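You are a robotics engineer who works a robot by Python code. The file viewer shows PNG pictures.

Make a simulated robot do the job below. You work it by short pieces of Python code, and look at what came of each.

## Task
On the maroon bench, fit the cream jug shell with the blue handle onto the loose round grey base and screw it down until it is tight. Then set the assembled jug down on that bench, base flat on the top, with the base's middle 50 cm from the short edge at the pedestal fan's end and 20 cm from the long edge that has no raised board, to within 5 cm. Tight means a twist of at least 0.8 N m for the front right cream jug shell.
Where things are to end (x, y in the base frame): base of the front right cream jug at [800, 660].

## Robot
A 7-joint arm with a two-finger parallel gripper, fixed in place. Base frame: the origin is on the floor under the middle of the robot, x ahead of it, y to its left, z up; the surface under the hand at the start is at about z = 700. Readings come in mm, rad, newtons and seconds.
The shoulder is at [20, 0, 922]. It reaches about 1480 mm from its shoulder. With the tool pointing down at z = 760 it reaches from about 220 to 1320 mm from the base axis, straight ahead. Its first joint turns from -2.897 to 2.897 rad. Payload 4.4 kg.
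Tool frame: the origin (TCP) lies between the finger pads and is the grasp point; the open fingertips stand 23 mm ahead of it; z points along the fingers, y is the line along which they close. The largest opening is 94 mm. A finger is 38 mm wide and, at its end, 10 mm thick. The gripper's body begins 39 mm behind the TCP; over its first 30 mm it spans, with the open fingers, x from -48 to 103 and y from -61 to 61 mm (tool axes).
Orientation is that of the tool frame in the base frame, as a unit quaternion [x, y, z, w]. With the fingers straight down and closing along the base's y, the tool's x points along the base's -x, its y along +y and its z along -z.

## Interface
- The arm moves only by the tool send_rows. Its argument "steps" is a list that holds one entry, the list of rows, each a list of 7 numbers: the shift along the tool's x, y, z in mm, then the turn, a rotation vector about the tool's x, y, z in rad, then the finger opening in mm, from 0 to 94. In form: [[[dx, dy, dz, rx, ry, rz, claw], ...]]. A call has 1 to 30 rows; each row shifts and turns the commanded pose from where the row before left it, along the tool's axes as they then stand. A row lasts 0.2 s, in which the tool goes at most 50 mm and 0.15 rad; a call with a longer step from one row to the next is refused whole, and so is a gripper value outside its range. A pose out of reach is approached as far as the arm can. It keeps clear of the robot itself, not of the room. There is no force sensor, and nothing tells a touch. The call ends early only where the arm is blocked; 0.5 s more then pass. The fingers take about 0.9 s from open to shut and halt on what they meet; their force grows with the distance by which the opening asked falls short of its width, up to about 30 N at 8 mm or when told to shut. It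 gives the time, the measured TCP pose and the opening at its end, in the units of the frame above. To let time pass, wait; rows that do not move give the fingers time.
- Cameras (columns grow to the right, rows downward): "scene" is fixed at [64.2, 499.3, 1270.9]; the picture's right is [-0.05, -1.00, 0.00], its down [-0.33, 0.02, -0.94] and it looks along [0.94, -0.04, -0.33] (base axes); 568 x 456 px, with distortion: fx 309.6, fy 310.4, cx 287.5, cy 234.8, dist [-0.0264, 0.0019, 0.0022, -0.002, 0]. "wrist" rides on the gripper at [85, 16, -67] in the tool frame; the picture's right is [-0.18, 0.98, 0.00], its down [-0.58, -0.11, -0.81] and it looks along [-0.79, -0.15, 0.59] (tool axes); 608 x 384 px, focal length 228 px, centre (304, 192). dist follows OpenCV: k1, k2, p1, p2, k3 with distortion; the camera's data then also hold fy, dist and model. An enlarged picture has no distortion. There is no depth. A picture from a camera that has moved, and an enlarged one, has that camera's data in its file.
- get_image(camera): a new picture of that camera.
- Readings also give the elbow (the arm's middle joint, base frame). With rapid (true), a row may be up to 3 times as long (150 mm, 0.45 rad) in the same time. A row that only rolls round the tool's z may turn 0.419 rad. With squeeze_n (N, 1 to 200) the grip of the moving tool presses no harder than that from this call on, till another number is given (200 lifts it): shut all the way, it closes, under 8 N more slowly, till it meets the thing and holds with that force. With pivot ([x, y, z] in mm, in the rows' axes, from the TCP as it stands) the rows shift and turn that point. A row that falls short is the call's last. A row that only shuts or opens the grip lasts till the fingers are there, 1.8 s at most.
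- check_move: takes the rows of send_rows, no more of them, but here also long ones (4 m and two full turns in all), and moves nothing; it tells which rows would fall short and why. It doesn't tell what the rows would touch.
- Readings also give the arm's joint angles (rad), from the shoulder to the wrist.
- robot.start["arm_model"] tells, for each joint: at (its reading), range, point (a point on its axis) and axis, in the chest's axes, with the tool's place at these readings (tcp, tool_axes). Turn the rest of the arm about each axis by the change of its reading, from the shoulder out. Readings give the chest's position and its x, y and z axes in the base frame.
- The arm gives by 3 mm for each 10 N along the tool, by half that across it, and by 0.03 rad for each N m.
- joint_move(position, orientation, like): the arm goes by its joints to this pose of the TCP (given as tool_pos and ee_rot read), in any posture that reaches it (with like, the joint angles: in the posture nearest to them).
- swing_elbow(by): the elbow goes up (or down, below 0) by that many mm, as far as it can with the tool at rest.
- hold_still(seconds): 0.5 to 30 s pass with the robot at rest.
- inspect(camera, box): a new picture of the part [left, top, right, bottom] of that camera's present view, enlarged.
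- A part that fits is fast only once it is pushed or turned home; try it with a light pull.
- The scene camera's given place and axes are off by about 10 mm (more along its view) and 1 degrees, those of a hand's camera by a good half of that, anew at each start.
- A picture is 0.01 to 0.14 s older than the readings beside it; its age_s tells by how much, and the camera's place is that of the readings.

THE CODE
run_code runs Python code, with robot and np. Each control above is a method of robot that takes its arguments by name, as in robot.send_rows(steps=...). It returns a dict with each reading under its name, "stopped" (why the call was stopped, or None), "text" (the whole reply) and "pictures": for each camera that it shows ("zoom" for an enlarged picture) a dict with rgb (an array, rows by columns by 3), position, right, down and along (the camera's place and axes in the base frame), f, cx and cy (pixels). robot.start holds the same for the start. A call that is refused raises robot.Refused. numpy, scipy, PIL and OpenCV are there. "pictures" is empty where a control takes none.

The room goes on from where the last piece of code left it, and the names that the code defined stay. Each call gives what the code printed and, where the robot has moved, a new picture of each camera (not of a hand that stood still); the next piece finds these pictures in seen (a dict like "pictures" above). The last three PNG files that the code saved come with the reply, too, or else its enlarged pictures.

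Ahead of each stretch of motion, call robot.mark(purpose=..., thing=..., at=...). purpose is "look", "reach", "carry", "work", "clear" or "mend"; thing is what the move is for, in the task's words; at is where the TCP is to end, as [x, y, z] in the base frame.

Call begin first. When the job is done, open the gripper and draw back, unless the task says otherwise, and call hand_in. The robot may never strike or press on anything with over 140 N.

Request:
begin()

```text
The code runs in /workdir/runs/start0.
t: 0.0
tool_pos: [714.4, 272.4, 1010.1]
ee_rot: [0.0, 1.0, 0.0, 0.0]
gripper_width: 93.7
joint angles: [-0.374, 0.12, 0.325, 1.806, 0.0, 0.89, 0.374]
elbow: [231.5, 86.3, 1542.1]
chest position: [0.6, -0.4, 922.4]
chest axes: [[1.0, -0.0002, 0.0], [0.0002, 1.0, 0.0], [0.0, 0.0, 1.0]]
at 0 s; pictures: scene, wrist
```

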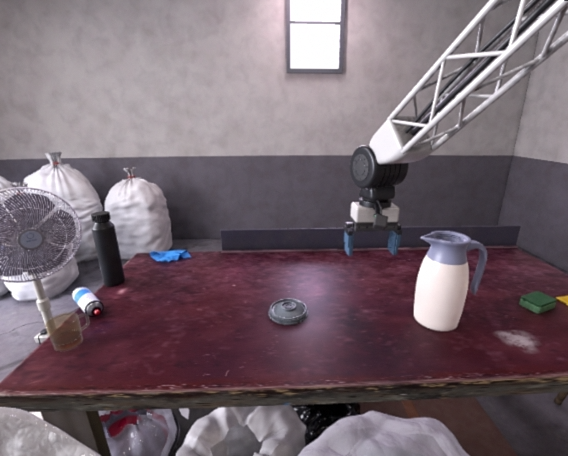

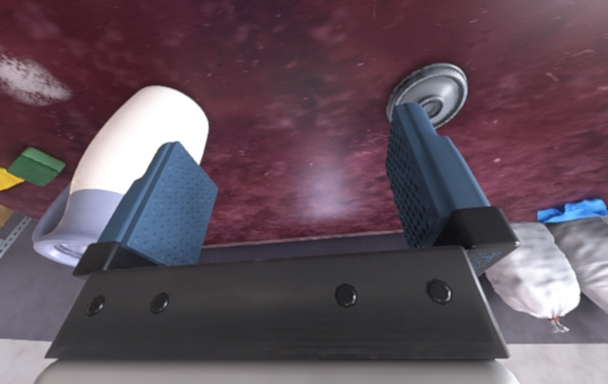

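```python
import numpy as np
from PIL import Image
s=robot.start
print({k:(v if k not in('pictures',) else None) for k,v in s.items()})
for c,p in s['pictures'].items():
    print(c,{k:v for k,v in p.items() if k!='rgb'})
z1=robot.inspect(camera='scene',box=[395,215,505,340])
z2=robot.inspect(camera='scene',box=[250,280,326,340])
z3=robot.inspect(camera='wrist',box=[370,50,490,140])
for z in (z1,z2,z3):
    print({k:(v if k!='rgb' else v.shape) for k,v in z['pictures']['zoom'].items()})
```

```text
{'stopped': None, 'text': 't: 0.0\ntool_pos: [714.4, 272.4, 1010.1]\nee_rot: [0.0, 1.0, 0.0, 0.0]\ngripper_width: 93.7\njoint angles: [-0.374, 0.12, 0.325, 1.806, 0.0, 0.89, 0.374]\nelbow: [231.5, 86.3, 1542.1]\nchest position: [0.6, -0.4, 922.4]\nchest axes: [[1.0, -0.0002, 0.0], [0.0002, 1.0, 0.0], [0.0, 0.0, 1.0]]', 't': 0.0, 'tool_pos': [714.4, 272.4, 1010.1], 'ee_rot': [0.0, 1.0, 0.0, 0.0], 'gripper_width': 93.7, 'joint angles': [-0.374, 0.12, 0.325, 1.806, 0.0, 0.89, 0.374], 'elbow': [231.5, 86.3, 1542.1], 'chest position': [0.6, -0.4, 922.4], 'chest axes': [[1.0, -0.0002, 0.0], [0.0002, 1.0, 0.0], [0.0, 0.0, 1.0]], 'pictures': None, 'arm_model': {'at': [-0.37367, 0.11973, 0.32533, 1.80694, 0.0, 0.88959, 0.37385], 'range': [[-2.86234, 2.86234], [-1.46608, 2.05949], [-0.45379, 1.65806], [0.03491, 2.56563], [-2.86234, 2.86234], [-2.00713, 2.00713], [-3.00197, 3.00197]], 'point': [[20.0, 0.0, -221.9], [20.0, 0.0, 0.0], [57.6, 14.7, 335.6], [234.2, 84.0, 619.6], [407.3, 151.9, 531.8], [714.2, 272.2, 264.6], [714.2, 272.2, 194.6]], 'axis': [[0.0, 0.0, -1.0], [-0.3651, 0.931, 0.0], [-0.3651, 0.931, 0.0], [-0.3651, 0.931, 0.0], [0.7232, 0.2836, -0.6298], [-0.3651, 0.931, 0.0], [-0.0001, 0.0, -1.0]], 'slides': [False, False, False, False, False, False, False], 'tcp': [714.1, 272.2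, 87.6], 'tool_axes': [[-1.0, 0.0002, 0.0001], [0.0002, 1.0, 0.0], [-0.0001, 0.0, -1.0]]}}
scene {'position': array([  64.2,  499.3, 1270.9]), 'right': array([-0.0475, -0.9989,  0.    ]), 'down': array([-0.3345,  0.0159, -0.9422]), 'along': array([ 0.9412, -0.0448, -0.3349]), 'f': 309.6, 'cx': 287.5, 'cy': 234.8, 'fy': 310.4, 'dist': array([-0.0264,  0.0019,  0.0022, -0.002 ,  0.    ]), 'model': 'radial', 'age_s': 0.032}
wrist {'position': array([ 628.3,  288.6, 1077.1]), 'right': array([ 0.185 ,  0.9827, -0.001 ]), 'down': array([ 0.5805, -0.1085,  0.8071]), 'along': array([ 0.793 , -0.1499, -0.5906]), 'f': 227.8, 'cx': 304.0, 'cy': 192.0, 'age_s': 0.015}
{'position': array([  64.2,  499.3, 1270.9]), 'right': array([-0.0475, -0.9989,  0.    ]), 'down': array([-0.3345,  0.0159, -0.9422]), 'along': array([ 0.9412, -0.0448, -0.3349]), 'f': 1107.0, 'cx': -305.6, 'cy': 72.9, 'age_s': 0.032, 'rgb': (453, 568, 3)}
{'position': array([  64.2,  499.3, 1270.9]), 'right': array([-0.0475, -0.9989,  0.    ]), 'down': array([-0.3345,  0.0159, -0.9422]), 'along': array([ 0.9412, -0.0448, -0.3349]), 'f': 2310.3, 'cx': 279.4, 'cy': -333.8, 'age_s': 0.032, 'rgb': (453, 568, 3)}
{'position': array([ 628.3,  288.6, 1077.1]), 'right': array([ 0.185 ,  0.9827, -0.001 ]), 'down': array([ 0.5805, -0.1085,  0.8071]), 'along': array([ 0.793 , -0.1499, -0.5906]), 'f': 972.1, 'cx': -233.6, 'cy': 605.9, 'age_s': 0.015, 'rgb': (384, 608, 3)}
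at 0 s; pictures: 002_zoom.png, 003_zoom.png, 004_zoom.png
```

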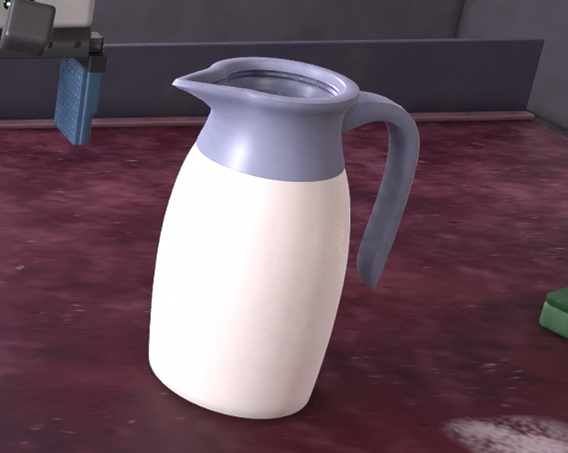

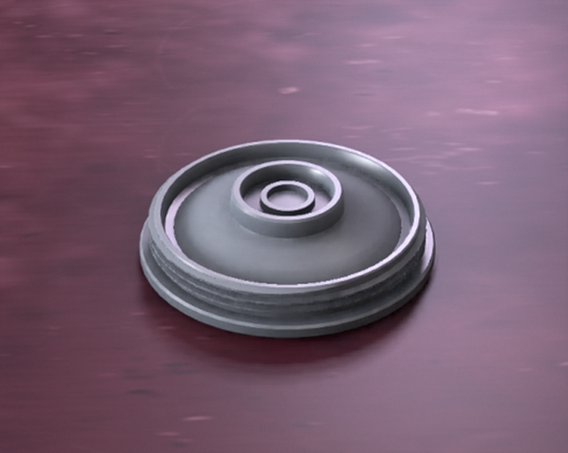

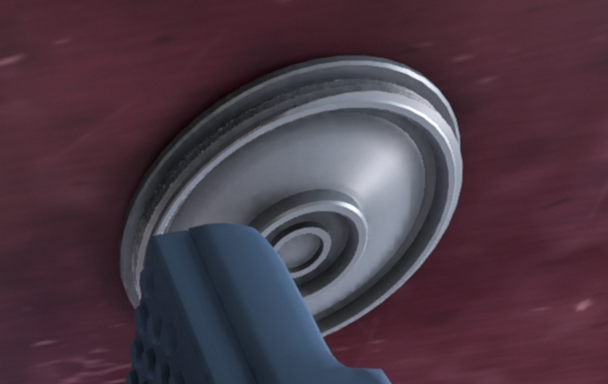

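```python
P={}
P['s_jug']=z1['pictures']['zoom'];P['s_base']=z2['pictures']['zoom'];P['w_base']=z3['pictures']['zoom']
P['s0']=s['pictures']['scene'];P['w0']=s['pictures']['wrist']
P['w_jug']=robot.inspect(camera='wrist',box=[10,70,230,280])['pictures']['zoom']
P['s_top']=robot.inspect(camera='scene',box=[410,220,500,295])['pictures']['zoom']
P['s_grip']=robot.inspect(camera='scene',box=[325,185,420,265])['pictures']['zoom']
for k in ['w_jug','s_top','s_grip']:
    print({kk:(v if kk!='rgb' else v.shape) for kk,v in P[k].items()})
```

```text
{'position': array([ 628.3,  288.6, 1077.1]), 'right': array([ 0.185 ,  0.9827, -0.001 ]), 'down': array([ 0.5805, -0.1085,  0.8071]), 'along': array([ 0.793 , -0.1499, -0.5906]), 'f': 416.6, 'cx': 555.9, 'cy': 223.1, 'age_s': 0.015, 'rgb': (384, 608, 3)}
{'position': array([  64.2,  499.3, 1270.9]), 'right': array([-0.0475, -0.9989,  0.    ]), 'down': array([-0.3345,  0.0159, -0.9422]), 'along': array([ 0.9412, -0.0448, -0.3349]), 'f': 1847.2, 'cx': -728.7, 'cy': 91.2, 'age_s': 0.032, 'rgb': (453, 568, 3)}
{'position': array([  64.2,  499.3, 1270.9]), 'right': array([-0.0475, -0.9989,  0.    ]), 'down': array([-0.3345,  0.0159, -0.9422]), 'along': array([ 0.9412, -0.0448, -0.3349]), 'f': 1744.0, 'cx': -198.4, 'cy': 282.9, 'age_s': 0.032, 'rgb': (453, 568, 3)}
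at 0 s; pictures: 005_zoom.png, 006_zoom.png, 007_zoom.png
```

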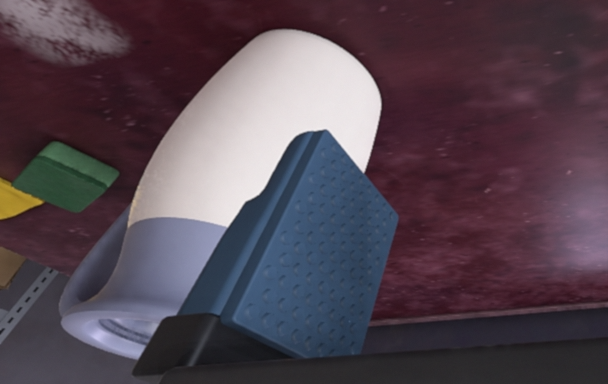

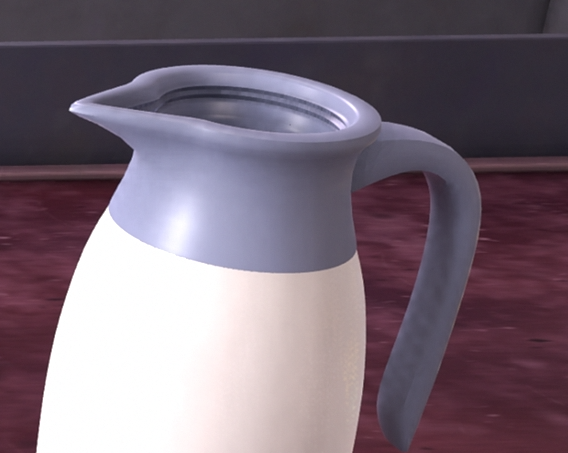

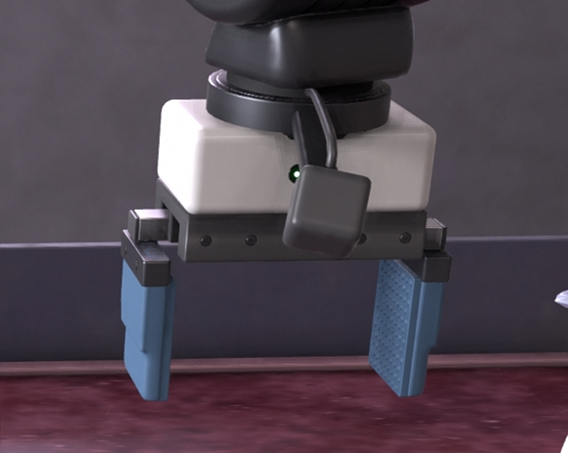

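```python
import cv2
from scipy.spatial.transform import Rotation as Rot
from scipy.optimize import least_squares
def proj(c,X):
    X=np.atleast_2d(np.array(X,float))-c['position']
    x=X@c['right'];y=X@c['down'];z=X@c['along']
    x=x/z;y=y/z
    if 'dist' in c:
        k1,k2,p1,p2,k3=c['dist'];r2=x*x+y*y;k=1+k1*r2+k2*r2*r2+k3*r2**3
        x,y=x*k+2*p1*x*y+p2*(r2+2*x*x),y*k+p1*(r2+2*y*y)+2*p2*x*y
    return np.stack([c['f']*x+c['cx'],c.get('fy',c['f'])*y+c['cy']],-1)
def ray(c,u,v):
    x=(u-c['cx'])/c['f'];y=(v-c['cy'])/c.get('fy',c['f'])
    if 'dist' in c:
        x,y=cv2.undistortPoints(np.array([[[x,y]]],float),np.eye(3),np.array(c['dist'],float))[0,0]
    d=x*c['right']+y*c['down']+c['along'];return d/np.linalg.norm(d)
def onz(c,u,v,z):
    d=ray(c,u,v);return c['position']+d*(z-c['position'][2])/d[2]
def tri(obs):
    A=np.zeros((3,3));b=np.zeros(3)
    for c,u,v in obs:
        d=ray(c,u,v);M=np.eye(3)-np.outer(d,d);A+=M;b+=M@c['position']
    X=np.linalg.solve(A,b)
    return X,[np.linalg.norm(np.cross(X-c['position'],ray(c,u,v))) for c,u,v in obs]
T=np.array(s['tool_pos'])
for sy in(1,-1):
  for sx in (-1,1):
    for yy in (47,57):
        X=T+[sx*19,sy*yy,-23]
        print(sy,sx,yy,proj(P['s_grip'],X).round(1),proj(P['w0'],X).round(1))
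print(tri([(P['s_base'],287,194),(P['w_base'],297,249)]))
for z in (700,):
    print('base',onz(P['s_base'],139,258,z+3),onz(P['s_base'],436,250,z+3),onz(P['s_base'],287,337,z))
    print('jug',onz(P['s_jug'],149,358,z+3),onz(P['s_jug'],312,398,z+3),onz(P['s_jug'],255,418,z))
    for u,v in [(0,389),(150,388),(300,386),(560,379),(135,254),(30,353),(520,248),(568,273)]:
        print((u,v),onz(P['s0'],u,v,z).round())
```

```text
1 -1 47 [[176.1 416.5]] [[399.8 109.1]]
1 -1 57 [[151.4 417. ]] [[423.5 105.4]]
1 1 47 [[153.6 379.7]] [[390.  166.1]]
1 1 57 [[130.  380.2]] [[408.2 163.9]]
-1 -1 47 [[407.3 412. ]] [[206.5 139.2]]
-1 -1 57 [[431.8 411.5]] [[188.6 142. ]]
-1 1 47 [[373.7 375.6]] [[237.6 184.6]]
-1 1 57 [[397.  375.2]] [[223.1 186.3]]
(array([889.90146237, 453.96899308, 741.46056456]), [np.float64(4.409828074737347), np.float64(4.409828074737497)])
base [910.16165987 518.98785739 703.        ] [910.07446366 391.77250797 703.        ] [856.01366972 458.51458808 700.        ]
jug [885.77499587  55.92661745 703.        ] [822.32414681 -55.43230242 703.        ] [802.42406106   3.71000097 700.        ]
(0, 389) [ 639. 1139.  700.]
(150, 388) [631. 790. 700.]
(300, 386) [621. 443. 700.]
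(560, 379) [ 603. -189.  700.]
(135, 254) [1436. 1153.  700.]
(30, 353) [ 762. 1157.  700.]
(520, 248) [1422. -734.  700.]
(568, 273) [1145. -730.  700.]
at 0 s; pictures: none, as the robot has not moved
```

```python
P['e1']=robot.inspect(camera='scene',box=[0,240,200,410])['pictures']['zoom']
P['e2']=robot.inspect(camera='scene',box=[400,210,568,300])['pictures']['zoom']
P['e3']=robot.inspect(camera='scene',box=[400,330,568,420])['pictures']['zoom']
for k in ['e1','e2','e3']:
    print({kk:(v if kk!='rgb' else v.shape) for kk,v in P[k].items() if kk in('f','cx','cy','rgb')})
```

```text
{'f': 809.3, 'cx': 782.0, 'cy': -12.3, 'rgb': (453, 568, 3)}
{'f': 1003.0, 'cx': -366.6, 'cy': 161.6, 'rgb': (453, 568, 3)}
{'f': 993.7, 'cx': -363.8, 'cy': -231.2, 'rgb': (453, 568, 3)}
at 0 s; pictures: 008_zoom.png, 009_zoom.png, 010_zoom.png
```

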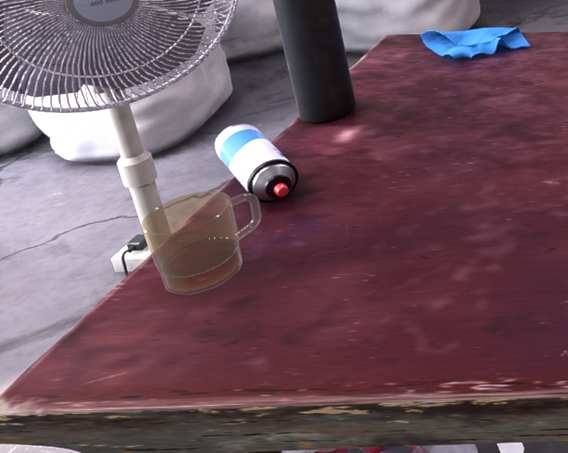

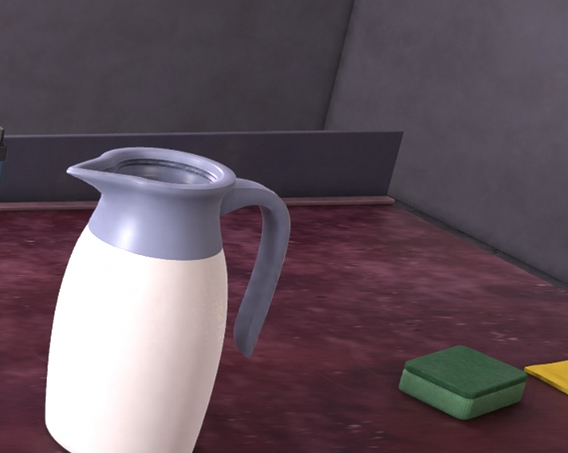

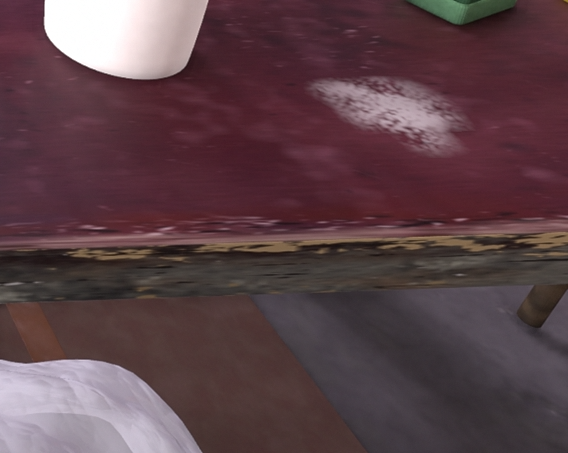

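```python
from PIL import ImageDraw
def show(c,name,box=None,k=2,pts=None,grid=20,gam=1.0):
    a=c['rgb']
    if gam!=1: a=(255*(a/255.)**gam).astype(np.uint8)
    im=Image.fromarray(a.astype(np.uint8))
    if box is None: box=(0,0,im.width,im.height)
    im=im.crop(box).resize((int((box[2]-box[0])*k),int((box[3]-box[1])*k)),Image.BICUBIC)
    d=ImageDraw.Draw(im)
    f=lambda u,v:((u+.5-box[0])*k,(v+.5-box[1])*k)
    if grid:
        for u in range(-(-box[0]//grid)*grid,box[2],grid):
            for v in range(-(-box[1]//grid)*grid,box[3],grid):
                x,y=f(u,v);d.ellipse([x-1,y-1,x+1,y+1],fill=(0,255,0))
            d.text((f(u,0)[0]-8,0),str(u),fill=(255,255,0))
        for v in range(-(-box[1]//grid)*grid,box[3],grid): d.text((0,f(0,v)[1]-5),str(v),fill=(255,255,0))
    if pts is not None:
        cols=[(255,0,0),(0,255,255),(255,255,0),(255,0,255),(0,255,0),(255,128,0),(0,128,255)]
        for i,pp in enumerate(pts):
            for u,v in np.atleast_2d(pp):
                x,y=f(u,v);d.ellipse([x-1.2,y-1.2,x+1.2,y+1.2],fill=cols[i%7])
    im.save(name)
show(P['s_base'],'a.png',(120,120,460,360),3.5)
show(P['w_base'],'b.png',(100,40,480,360),3)
show(P['s_top'],'c.png',(40,40,500,300),2.6)
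```

```text
at 0 s; pictures: a.png, b.png, c.png
```

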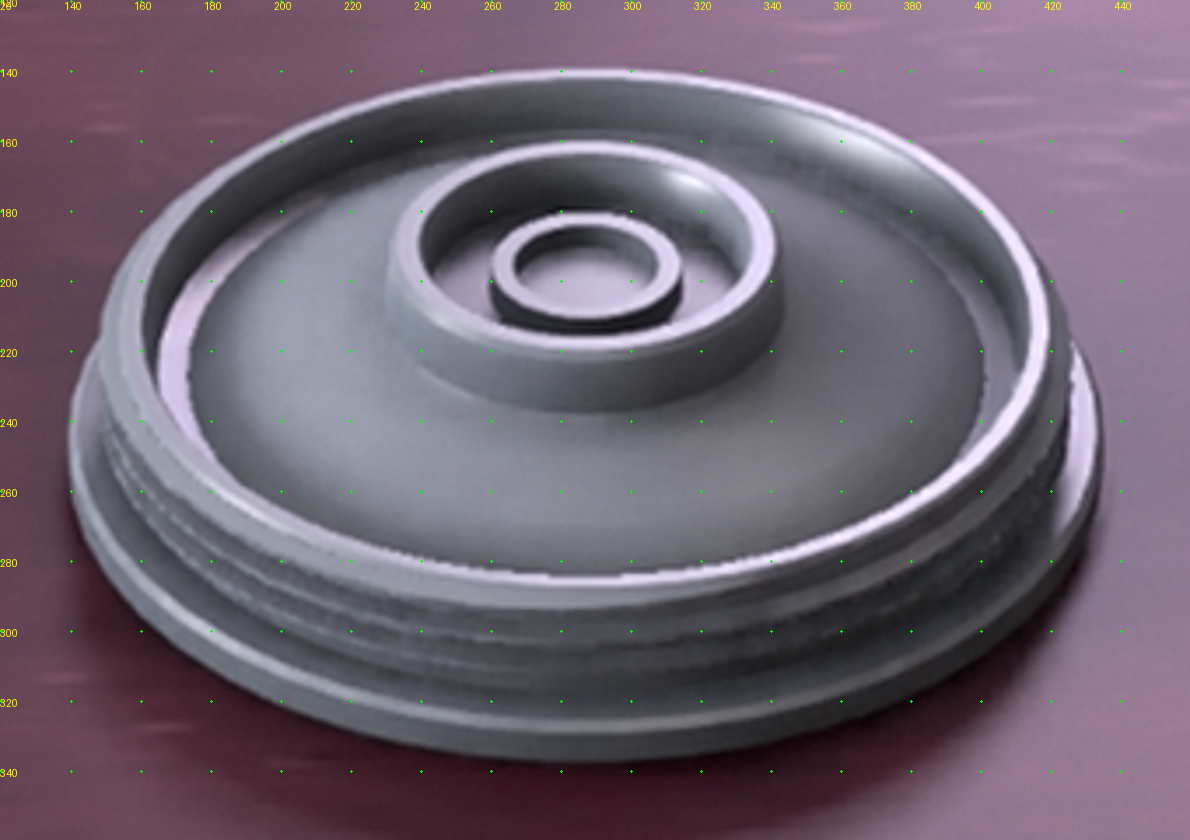

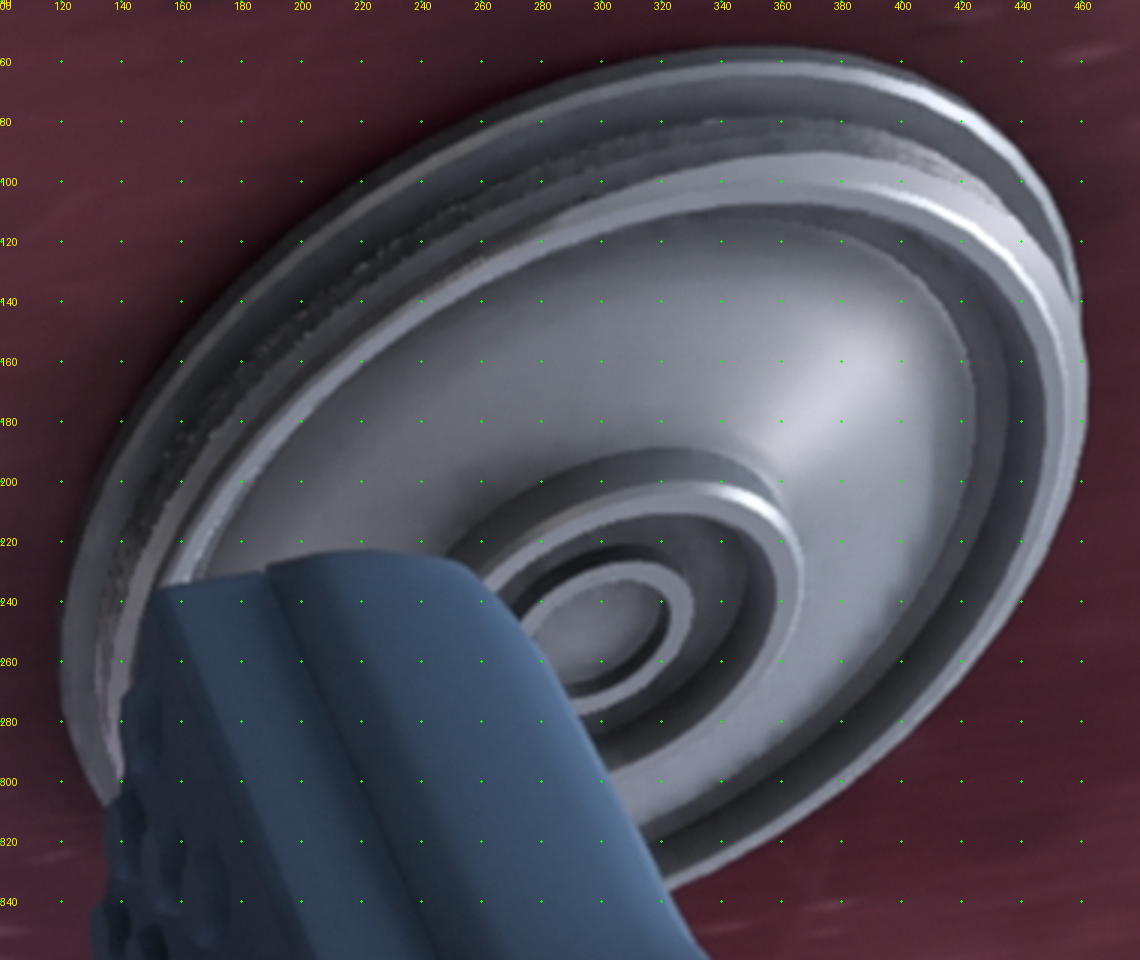

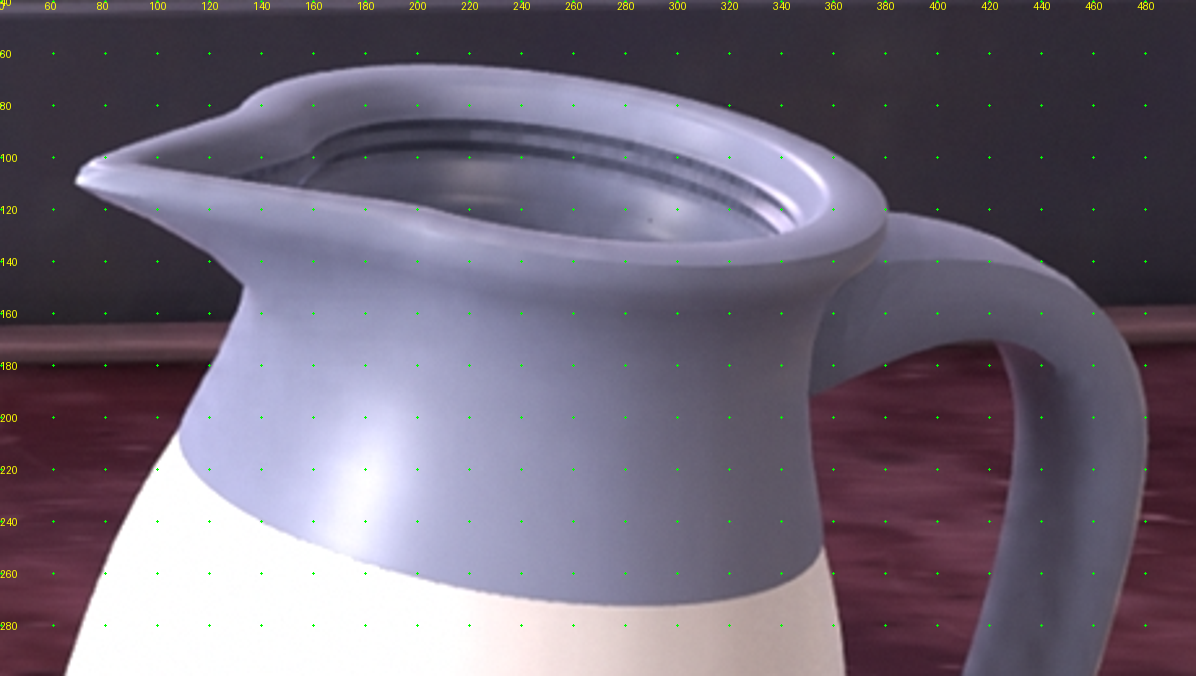

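```python
show(P['w_jug'],'a.png',(40,10,420,384),2.8)
show(P['s_jug'],'b.png',(130,40,440,440),2.6)
show(P['s_grip'],'c.png',(100,190,470,420),3.2)
```

```text
at 0 s; pictures: a.png, b.png, c.png
```

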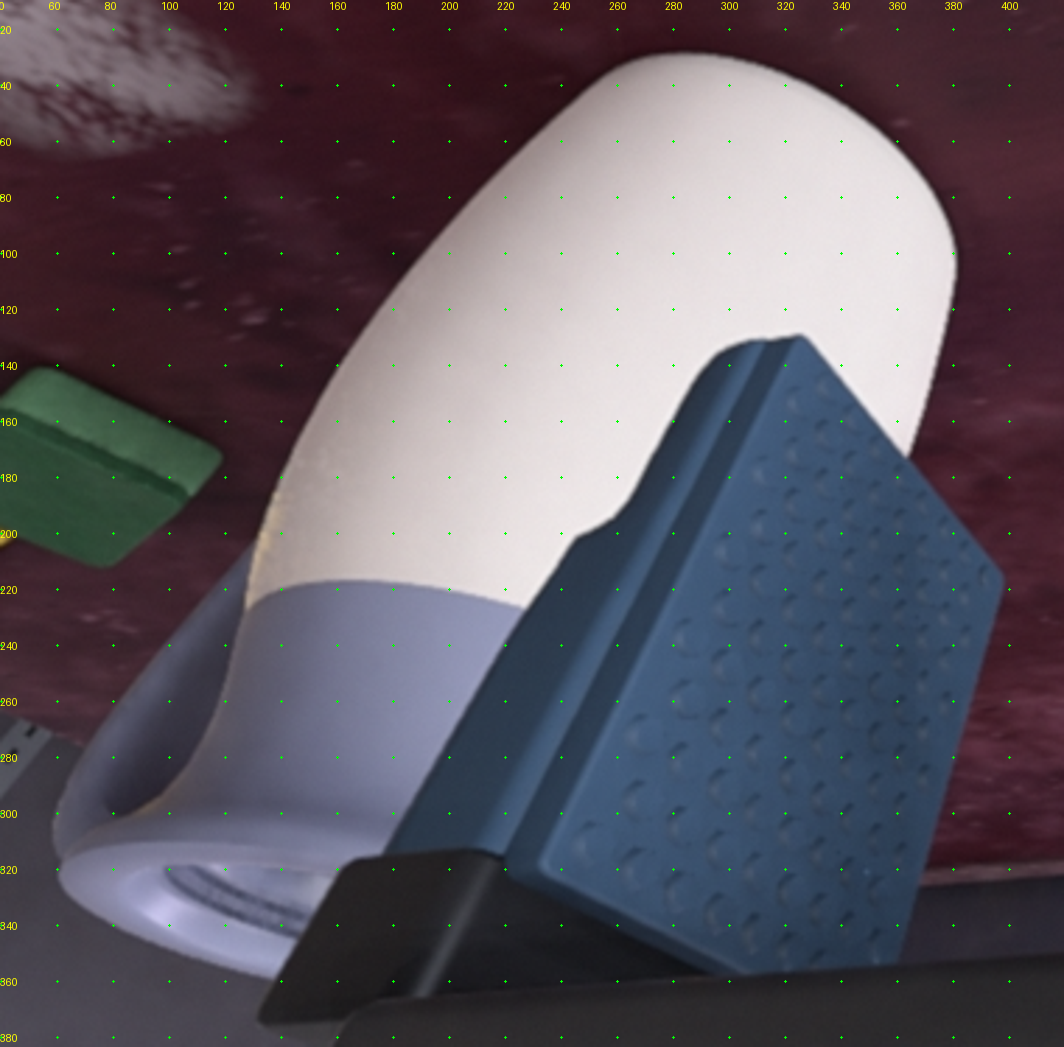

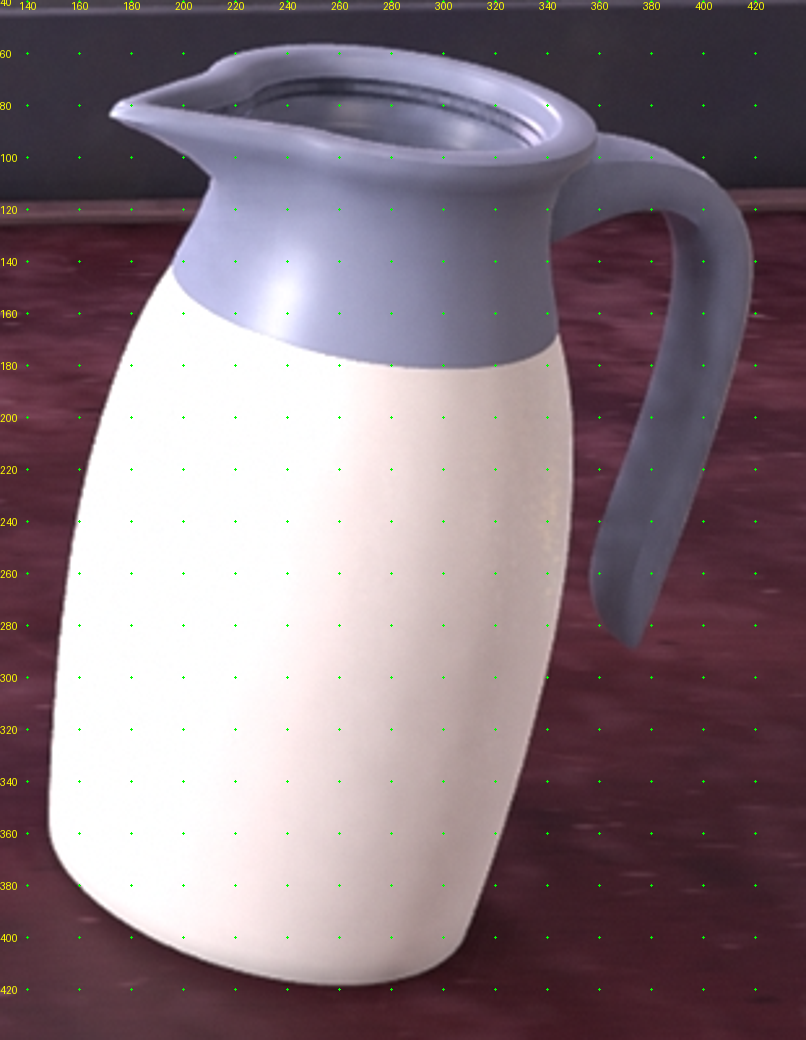

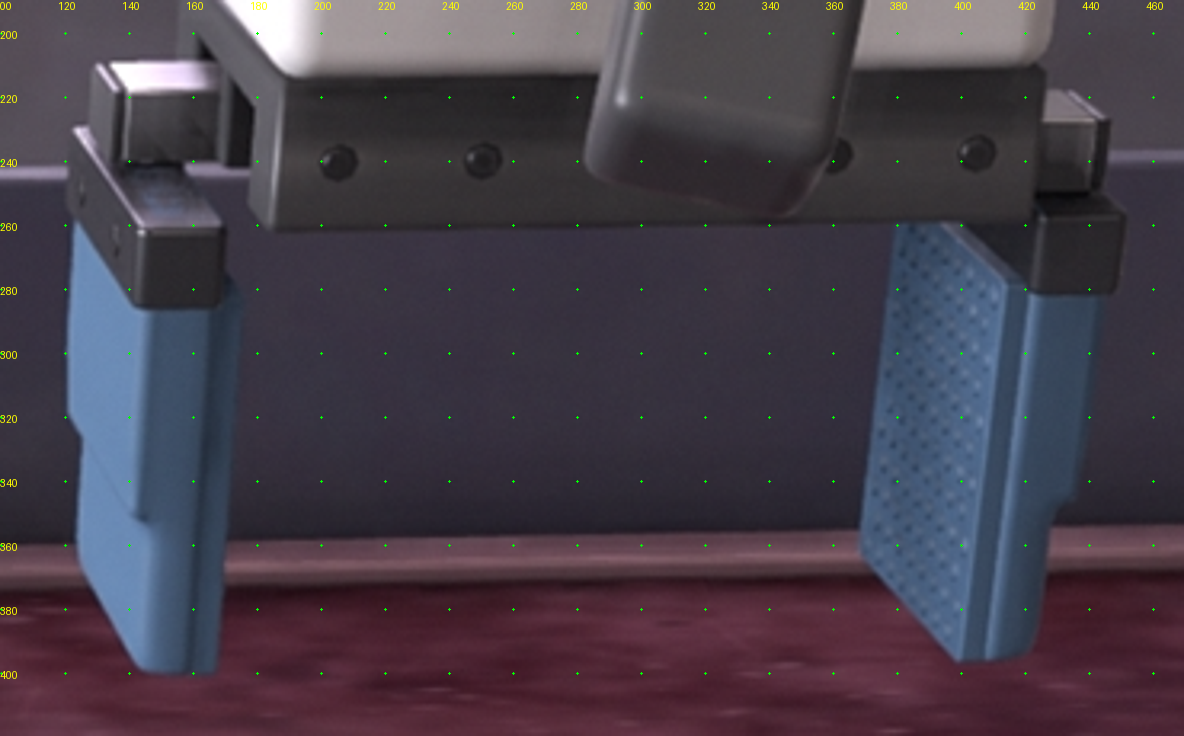

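```python
def pose_of(r): return np.array(r['tool_pos'],float),Rot.from_quat(r['ee_rot']).as_matrix()
def corr(c,par):
    # par: rotvec (deg) and shift (mm) in the camera's own axes
    M=np.stack([c['right'],c['down'],c['along']],1)
    U,_,Vt=np.linalg.svd(M);M=U@Vt
    M2=M@Rot.from_rotvec(np.radians(par[:3])).as_matrix()
    d=dict(c);d['position']=c['position']+M@par[3:6];d['right'],d['down'],d['along']=M2.T
    return d
def unb(pts,box,k): return np.array(pts,float)/k+np.array(box[:2])-0.5
def circ(cx,cy,z,r,n=180):
    a=np.linspace(0,2*np.pi,n,endpoint=False);return np.stack([cx+r*np.cos(a),cy+r*np.sin(a),np.full(n,z)],1)
def d2curve(pp,uv,closed=True):
    a=pp;b=np.roll(pp,-1,0)
    if not closed:a=a[:-1];b=b[:-1]
    t=b-a;L2=(t**2).sum(1)
    w=uv[:,None]-a[None];q=np.clip((w*t).sum(2)/L2,0,1)
    e=w-q[...,None]*t;dd=(e**2).sum(2);i=dd.argmin(1);j=np.arange(len(uv))
    return (w[j,i,0]*t[i,1]-w[j,i,1]*t[i,0])/np.sqrt(L2[i])
bA=(120,120);bB=(100,40)
C=[] # (pic, circle name, uv)
C.append(('s_base','b_bot',unb([(100,553),(200,652),(300,706),(400,740),(500,757),(590,762),(700,754),(800,729),(900,688),(1000,622),(1070,547)],bA,3.5)))
C.append(('s_base','b_in',unb([(590,80),(400,106),(280,156),(142,330),(200,448),(300,520),(450,566),(590,577),(750,561),(900,500),(1030,320),(960,200),(800,110)],bA,3.5)))
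C.append(('s_base','b_hub',unb([(420,245),(585,155),(753,243),(585,336)],bA,3.5)))
C.append(('s_base','b_sm',unb([(515,265),(586,225),(658,263),(586,304)],bA,3.5)))
C.append(('w_base','b_bot',unb([(770,46),(600,68),(450,130),(300,222),(150,372),(900,66),(1000,126)],bB,3)))
C.append(('w_base','b_in',unb([(780,203),(900,218),(1046,420),(1000,285),(600,233),(450,305),(300,430),(196,575),(1000,580),(850,755),(680,872)],bB,3)))
C.append(('w_base','b_hub',unb([(675,513),(777,590),(560,557),(720,715),(625,768)],bB,3)))
C.append(('w_base','b_sm',unb([(630,579),(669,612),(585,695),(560,612)],bB,3)))
bJ=(130,40);bT=(40,40);bW=(40,10)
C.append(('s_jug','j_bot',unb([(60,862),(100,902),(150,936),(220,967),(280,981),(345,986),(400,980),(440,964)],bJ,2.6)))
C.append(('w_jug','j_bot',unb([(650,56),(690,52),(740,59),(800,79),(860,115),(910,163),(945,215)],bW,2.8)))
C.append(('s_top','j_seam',unb([(181,452),(210,490),(270,527),(350,560),(450,586),(550,600),(650,605),(730,600),(790,583),(818,560)],bT,2.6)))
C.append(('w_jug','j_seam',unb([(255,602),(290,586),(350,579),(420,585),(480,596),(520,607)],bW,2.8)))
C.append(('s_top','j_rim',unb([(270,86),(330,71),(420,64),(520,69),(620,85),(720,112),(800,143),(860,178),(886,215)],bT,2.6)))
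C.append(('w_jug','j_rim',unb([(58,875),(75,900),(130,930),(200,958),(270,978)],bW,2.8)))
PT=[('s_grip',(-1,1),(167.5,400)),('s_grip',(-1,-1),(398.5,396.5)),('s_grip',(1,-1),(368.5,362)),
    ('w_jug',(-1,-1),(326,129)),('w_jug',(1,-1),(398,215)),('w_base',(-1,1),(152,236))]
ED=[('e1','near',[(20,411),(280,406),(560,400)]),('e3','near',[(10,248),(280,240),(560,231)]),
    ('e1','left',[(10,388),(100,303),(372,47)])]
names=dict(zt=700,bx=905,by=455,jx=850,jy=0,fw=19,fz=23,xn=600,yl=1160,
  b_bot_r=63,b_in_r=53,b_in_z=20,b_hub_r=20,b_hub_z=28,b_sm_r=9,b_sm_z=25,j_bot_r=63,j_seam_r=54,j_seam_z=190,j_rim_r=50,j_rim_z=245)
keys=list(names);x0=np.r_[np.zeros(12),[names[k] for k in keys]]
def cam(k,x): return corr(P[k],x[6:12] if k[0]=='w' else x[:6])
def cpts(n,v):
    c=(v['bx'],v['by']) if n[0]=='b' else (v['jx'],v['jy'])
    return circ(c[0],c[1],v['zt']+v.get(n+'_z',0.5),v[n+'_r'])
def res(x,verbose=False):
    v=dict(zip(keys,x[12:]));out=[x[:3]/0.7,x[3:6]/8,x[6:9]/0.4,x[9:12]/4,[(v['zt']-700)/3,(v['fw']-19)/.7,(v['fz']-23)/.7,(v['xn']-600)/6,(v['yl']-1160)/6]]
    for k,n,uv in C:
        r=d2curve(proj(cam(k,x),cpts(n,v)),uv);out.append(r/(1.0 if n!='j_rim' else 2))
        if verbose:print(k,n,r.round(1))
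    for k,(sx,sy),uv in PT:
        r=proj(cam(k,x),T+[sx*v['fw'],sy*46.9,-v['fz']])[0]-uv;out.append(r/1.5)
        if verbose:print(k,sx,sy,r.round(1))
    for k,n,uv in ED:
        c=cam(k,x);r=np.array([onz(c,*p,v['zt']-2)[0]-v['xn'] if n=='near' else onz(c,*p,v['zt']-2)[1]-v['yl'] for p in uv]);out.append(r/3)
        if verbose:print(k,n,r.round(1))
    return np.concatenate(out)
sol=least_squares(res,x0,loss='soft_l1');X=sol.x;res(X,True)
cov=np.linalg.inv(sol.jac.T@sol.jac);sd=np.sqrt(np.diag(cov))
print(X[:12].round(2));print(sd[:12].round(2));V=dict(zip(keys,X[12:]))
print({k:(round(V[k],1),round(e,1)) for k,e in zip(keys,sd[12:])})
```

```text
s_base b_bot [ 0.9  1.6  0.8 -0.3 -0.6 -0.9 -0.7  0.8  2.3  3.6  2.4]
s_base b_in [-0.3  0.3  1.1 -1.1  0.2 -0.5 -0.2  0.1 -0.5  0.6 -1.1  0.5 -0.5]
s_base b_hub [-0.3  1.2 -0.7 -0.7]
s_base b_sm [-0.2 -0.1 -0.6 -0.1]
w_base b_bot [ 0.  -0.7 -0.1 -1.8 -3.7 -0.3 -0.3]
w_base b_in [ 0.6 -0.6 -0.1 -0.3 -0.1  0.4  1.4  0.4  0.3  1.5 -1. ]
w_base b_hub [-0.1  1.1  2.5 -1.8 -0.3]
w_base b_sm [-0.4  1.4 -0.2  0.6]
s_jug j_bot [-0.3  0.7  0.2 -0.7 -0.5 -0.2 -0.1 -0.1]
w_jug j_bot [ 0.2 -0.   0.  -0.2  0.   0.6  0.2]
s_top j_seam [ 0.2 -0.3 -0.1 -0.3  0.   0.7  0.7 -0.  -0.4 -0.2]
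w_jug j_seam [ 0.5  0.1 -0.3 -0.1 -0.2 -0. ]
s_top j_rim [-0.6 -0.5 -1.  -1.1 -0.4  0.8  1.7  1.7 -0.1]
w_jug j_rim [-0.3  0.1  0.6 -0.2 -0.5]
s_grip -1 1 [1.4 0.6]
s_grip -1 -1 [-0.4 -0.3]
s_grip 1 -1 [-0.8  0.1]
w_jug -1 -1 [ 0.3 -0. ]
w_jug 1 -1 [-0.3  0.9]
w_base -1 1 [-0.  -0.1]
e1 near [ 3.1 -0.6 -4. ]
e3 near [1.1 0.4 0.2]
e1 left [-1.5 -0.8  1.6]
[-0.4  -0.68  0.02  9.62  0.52 -8.41  0.19 -0.22  0.17  7.86 -2.41 13.63]
[0.16 0.2  0.09 3.06 2.33 3.48 0.19 0.16 0.12 0.38 0.71 0.59]
{'zt': (np.float64(700.8), np.float64(2.0)), 'bx': (np.float64(901.3), np.float64(2.1)), 'by': (np.float64(458.3), np.float64(1.3)), 'jx': (np.float64(849.9), np.float64(1.8)), 'jy': (np.float64(2.6), np.float64(2.2)), 'fw': (np.float64(18.1), np.float64(0.4)), 'fz': (np.float64(22.9), np.float64(0.7)), 'xn': (np.float64(603.6), np.float64(1.6)), 'yl': (np.float64(1156.5), np.float64(5.2)), 'b_bot_r': (np.float64(63.0), np.float64(0.5)), 'b_in_r': (np.float64(53.5), np.float64(0.3)), 'b_in_z': (np.float64(18.6), np.float64(0.4)), 'b_hub_r': (np.float64(20.0), np.float64(0.3)), 'b_hub_z': (np.float64(29.3), np.float64(0.6)), 'b_sm_r': (np.float64(8.5), np.float64(0.2)), 'b_sm_z': (np.float64(26.0), np.float64(0.5)), 'j_bot_r': (np.float64(63.3), np.float64(1.2)), 'j_seam_r': (np.float64(53.5), np.float64(0.5)), 'j_seam_z': (np.float64(207.6), np.float64(1.5)), 'j_rim_r': (np.float64(52.2), np.float64(0.8)), 'j_rim_z': (np.float64(270.5), np.float64(1.8))}
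at 0 s; pictures: none, as the robot has not moved
```

```python
cs=cam('s_top',X);cw=cam('w_jug',X);cj=cam('s_jug',X)
def fitcirc(obs,r0,z0,cx,cy):
    f=lambda p:np.concatenate([d2curve(proj(c,circ(cx,cy,p[1],p[0])),uv) for c,uv in obs])
    o=least_squares(f,[r0,z0]);return o.x.round(1),o.fun.round(1)
jx,jy,zt=V['jx'],V['jy'],V['zt']
print('band1 top',fitcirc([(cs,unb([(340,133),(400,122),(470,119),(560,126),(650,146),(720,175),(770,205)],bT,2.6)),(cw,unb([(168,872),(185,895),(230,921),(295,943)],bW,2.8))],38,962,jx,jy))
print('band2 bot',fitcirc([(cs,unb([(340,164),(400,152),(470,150),(560,159),(650,181),(720,209),(760,232)],bT,2.6))],38,952,jx,jy))
# profile from the silhouette: distance of each outline ray from the axis
def prof(c,uv):
    o=[]
    for u,v in uv:
        d=ray(c,u,v);p=c['position'];t=((jx-p[0])*d[0]+(jy-p[1])*d[1])/(d[0]**2+d[1]**2);q=p+t*d
        o.append((round(np.hypot(q[0]-jx,q[1]-jy),1),round(q[2]-zt,1)))
    return np.array(o)
print(prof(cs,unb([(886,225),(860,270),(830,300),(812,350),(808,400),(812,470),(822,545),(243,288),(215,365),(178,430)],bT,2.6)))
print(prof(cj,unb([(558,335),(573,440),(568,560),(548,670),(510,800),(468,925),(130,340),(90,450),(62,600),(50,800)],bJ,2.6)))
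for z in (262,266,270,274): print(z,'spout',(onz(cs,69,108,zt+z)-[jx,jy,zt]).round(1))
show(P['s_top'],'a.png',(40,40,500,300),2.6,pts=[proj(cs,circ(jx,jy,zt+270.5,52.2,90)),proj(cs,circ(jx,jy,zt+273,47,90)),proj(cs,circ(jx,jy,zt+262,38,90))],grid=0)
P['w_top']=robot.inspect(camera='wrist',box=[25,205,125,275])['pictures']['zoom']
show(P['w_top'],'b.png',None,2)
P['s_mouth']=robot.inspect(camera='scene',box=[418,222,490,262])['pictures']['zoom']
show(P['s_mouth'],'c.png',None,2)
```

```text
band1 top (array([ 37.7, 965.9]), array([-0.9,  0.2, -0.1, -0.6, -0. ,  1.8,  1.7, -0.7, -0.3, -0.8, -0.8]))
band2 bot (array([ 37.1, 959.8]), array([-0.8, -0.3, -0.5, -0.5,  0.4,  1.2,  0.4]))
[[ 52.6 269. ]
 [ 50.2 260. ]
 [ 46.7 253.5]
 [ 45.5 243.7]
 [ 46.5 234.3]
 [ 49.4 221.5]
 [ 53.3 207.8]
 [ 46.5 237.9]
 [ 49.1 221.9]
 [ 53.5 207.9]]
[[ 53.3 207.2]
 [ 62.8 175.1]
 [ 68.3 136.1]
 [ 69.5  98.1]
 [ 67.1  50.3]
 [ 63.4   1.8]
 [ 62.1 180. ]
 [ 68.7 139.5]
 [ 70.1  83.7]
 [ 64.1   7.3]]
262 spout [ 18.   77.7 262. ]
266 spout [  7.6  83.  266. ]
270 spout [ -2.9  88.3 270. ]
274 spout [-13.4  93.6 274. ]
at 0 s; pictures: a.png, b.png, c.png
```

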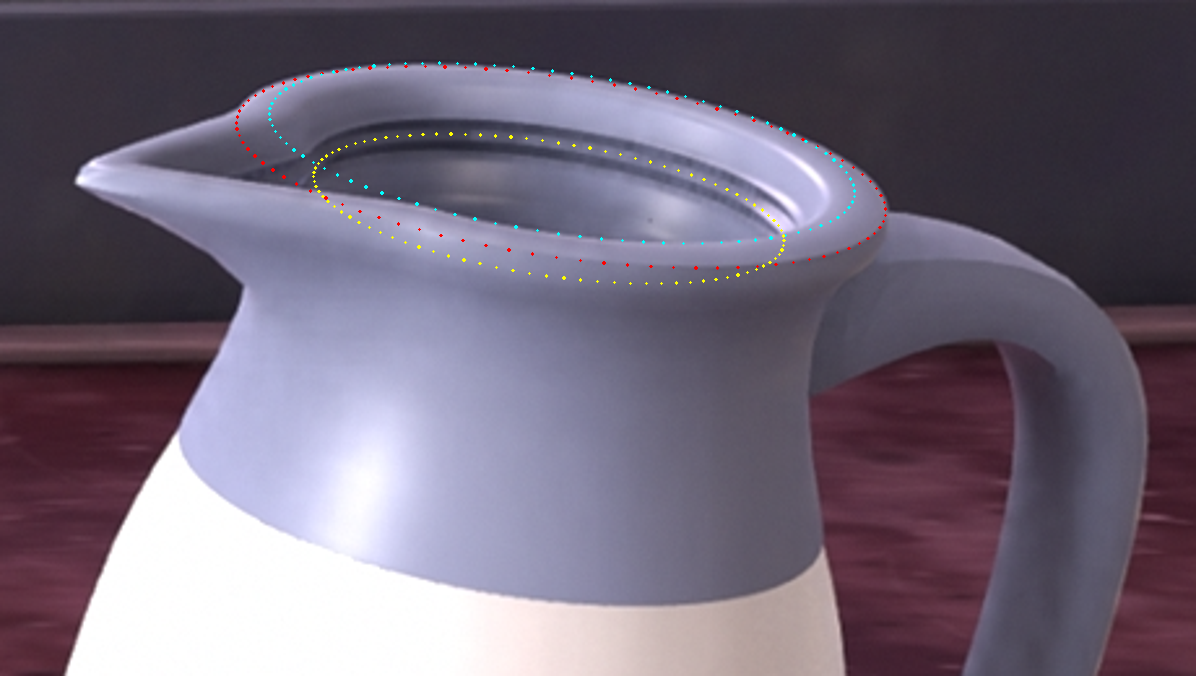

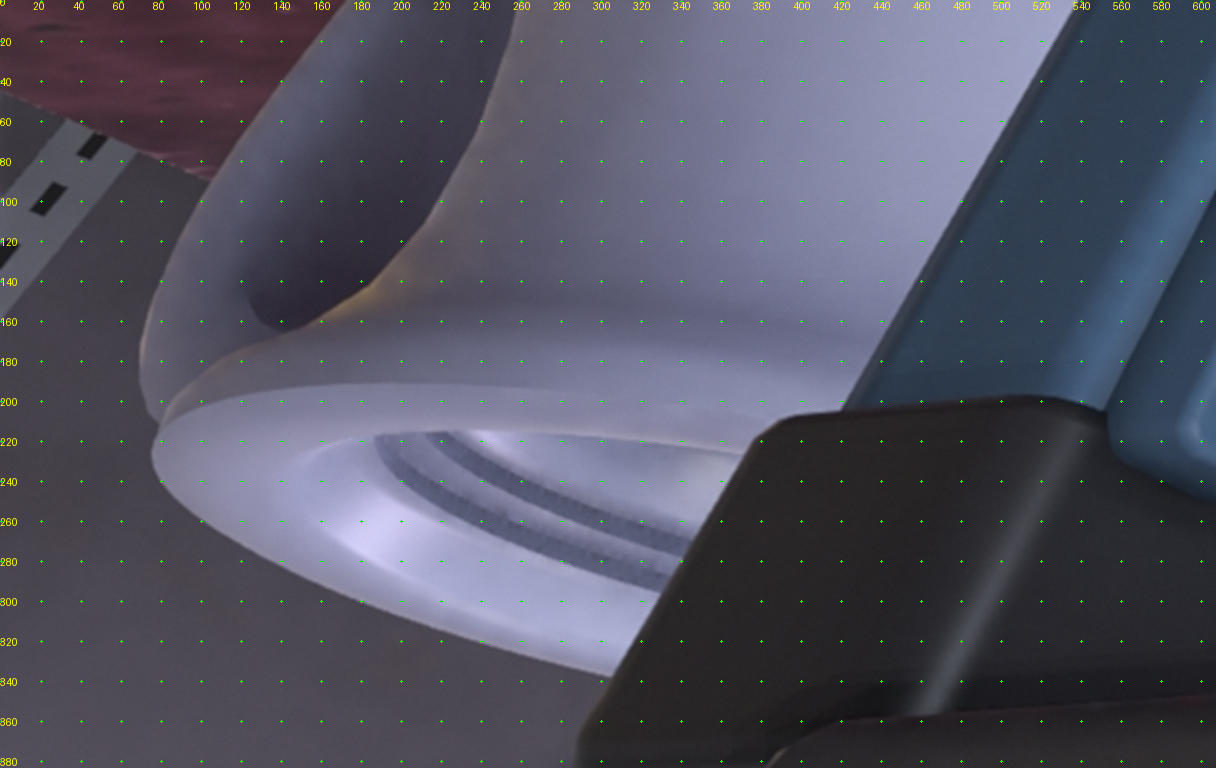

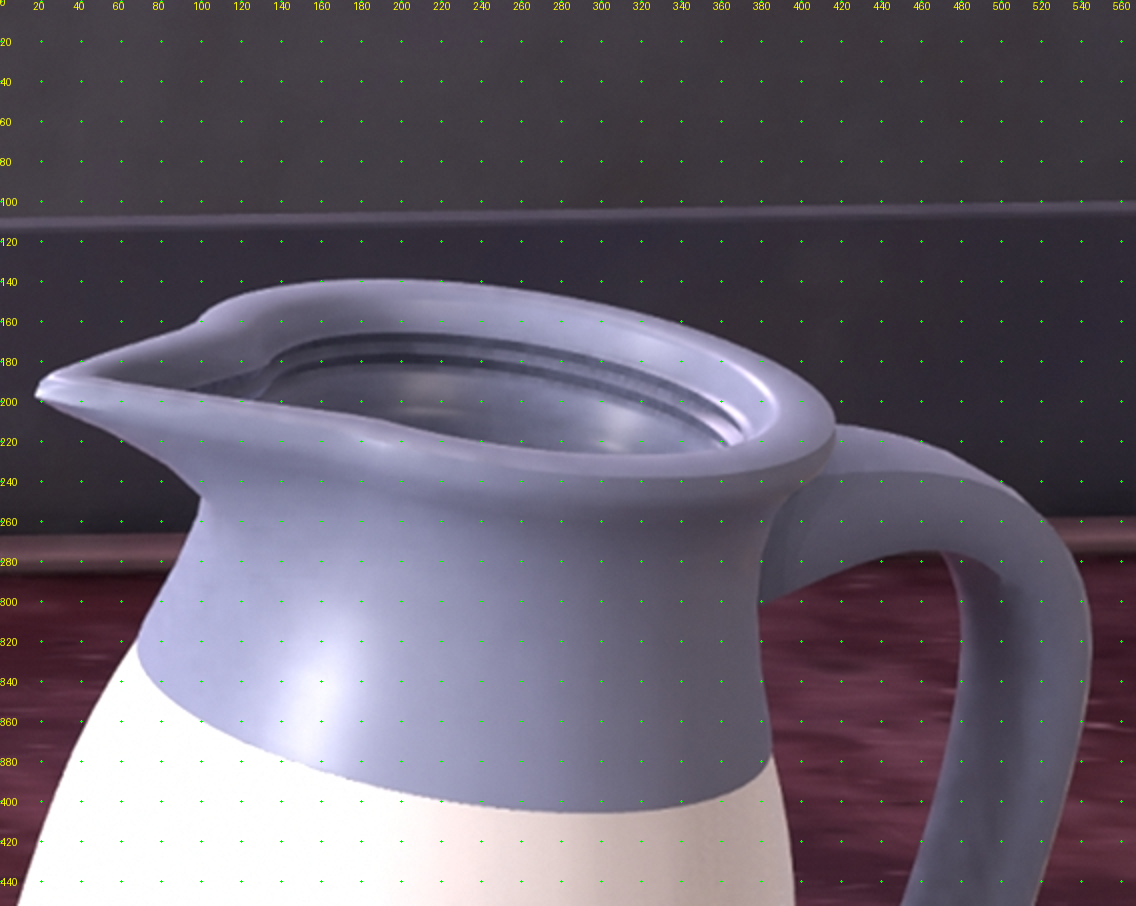

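```python
P['s_base2']=robot.inspect(camera='scene',box=[264,293,312,329])['pictures']['zoom']
P['w_base2']=robot.inspect(camera='wrist',box=[384,58,472,118])['pictures']['zoom']
def unwrap(k,r,a0,a1,z0=0,z1=22,W=1100,H=330):
    c=cam(k,X);a=np.radians(np.linspace(a0,a1,W));z=np.linspace(z1,z0,H)
    A,Z=np.meshgrid(a,z);Q=np.stack([V['bx']+r*np.cos(A),V['by']+r*np.sin(A),zt+Z],-1).reshape(-1,3)
    uv=proj(c,Q).reshape(H,W,2).astype(np.float32)
    g=cv2.remap(P[k]['rgb'],uv[...,0],uv[...,1],cv2.INTER_CUBIC).astype(float).mean(2)
    g=(g-cv2.GaussianBlur(g,(0,0),40))/(cv2.GaussianBlur(g,(0,0),40))*260+128
    return np.clip(g,0,255).astype(np.uint8)
im=np.vstack([unwrap('s_base2',57.5,90,290),unwrap('w_base2',57.5,90,290)])
Image.fromarray(im).save('a.png')
show(P['s_base2'],'b.png',None,2,grid=0,gam=0.8)
show(P['w_base2'],'c.png',None,2,grid=0,gam=0.7)
```

```text
at 0 s; pictures: a.png, b.png, c.png
```

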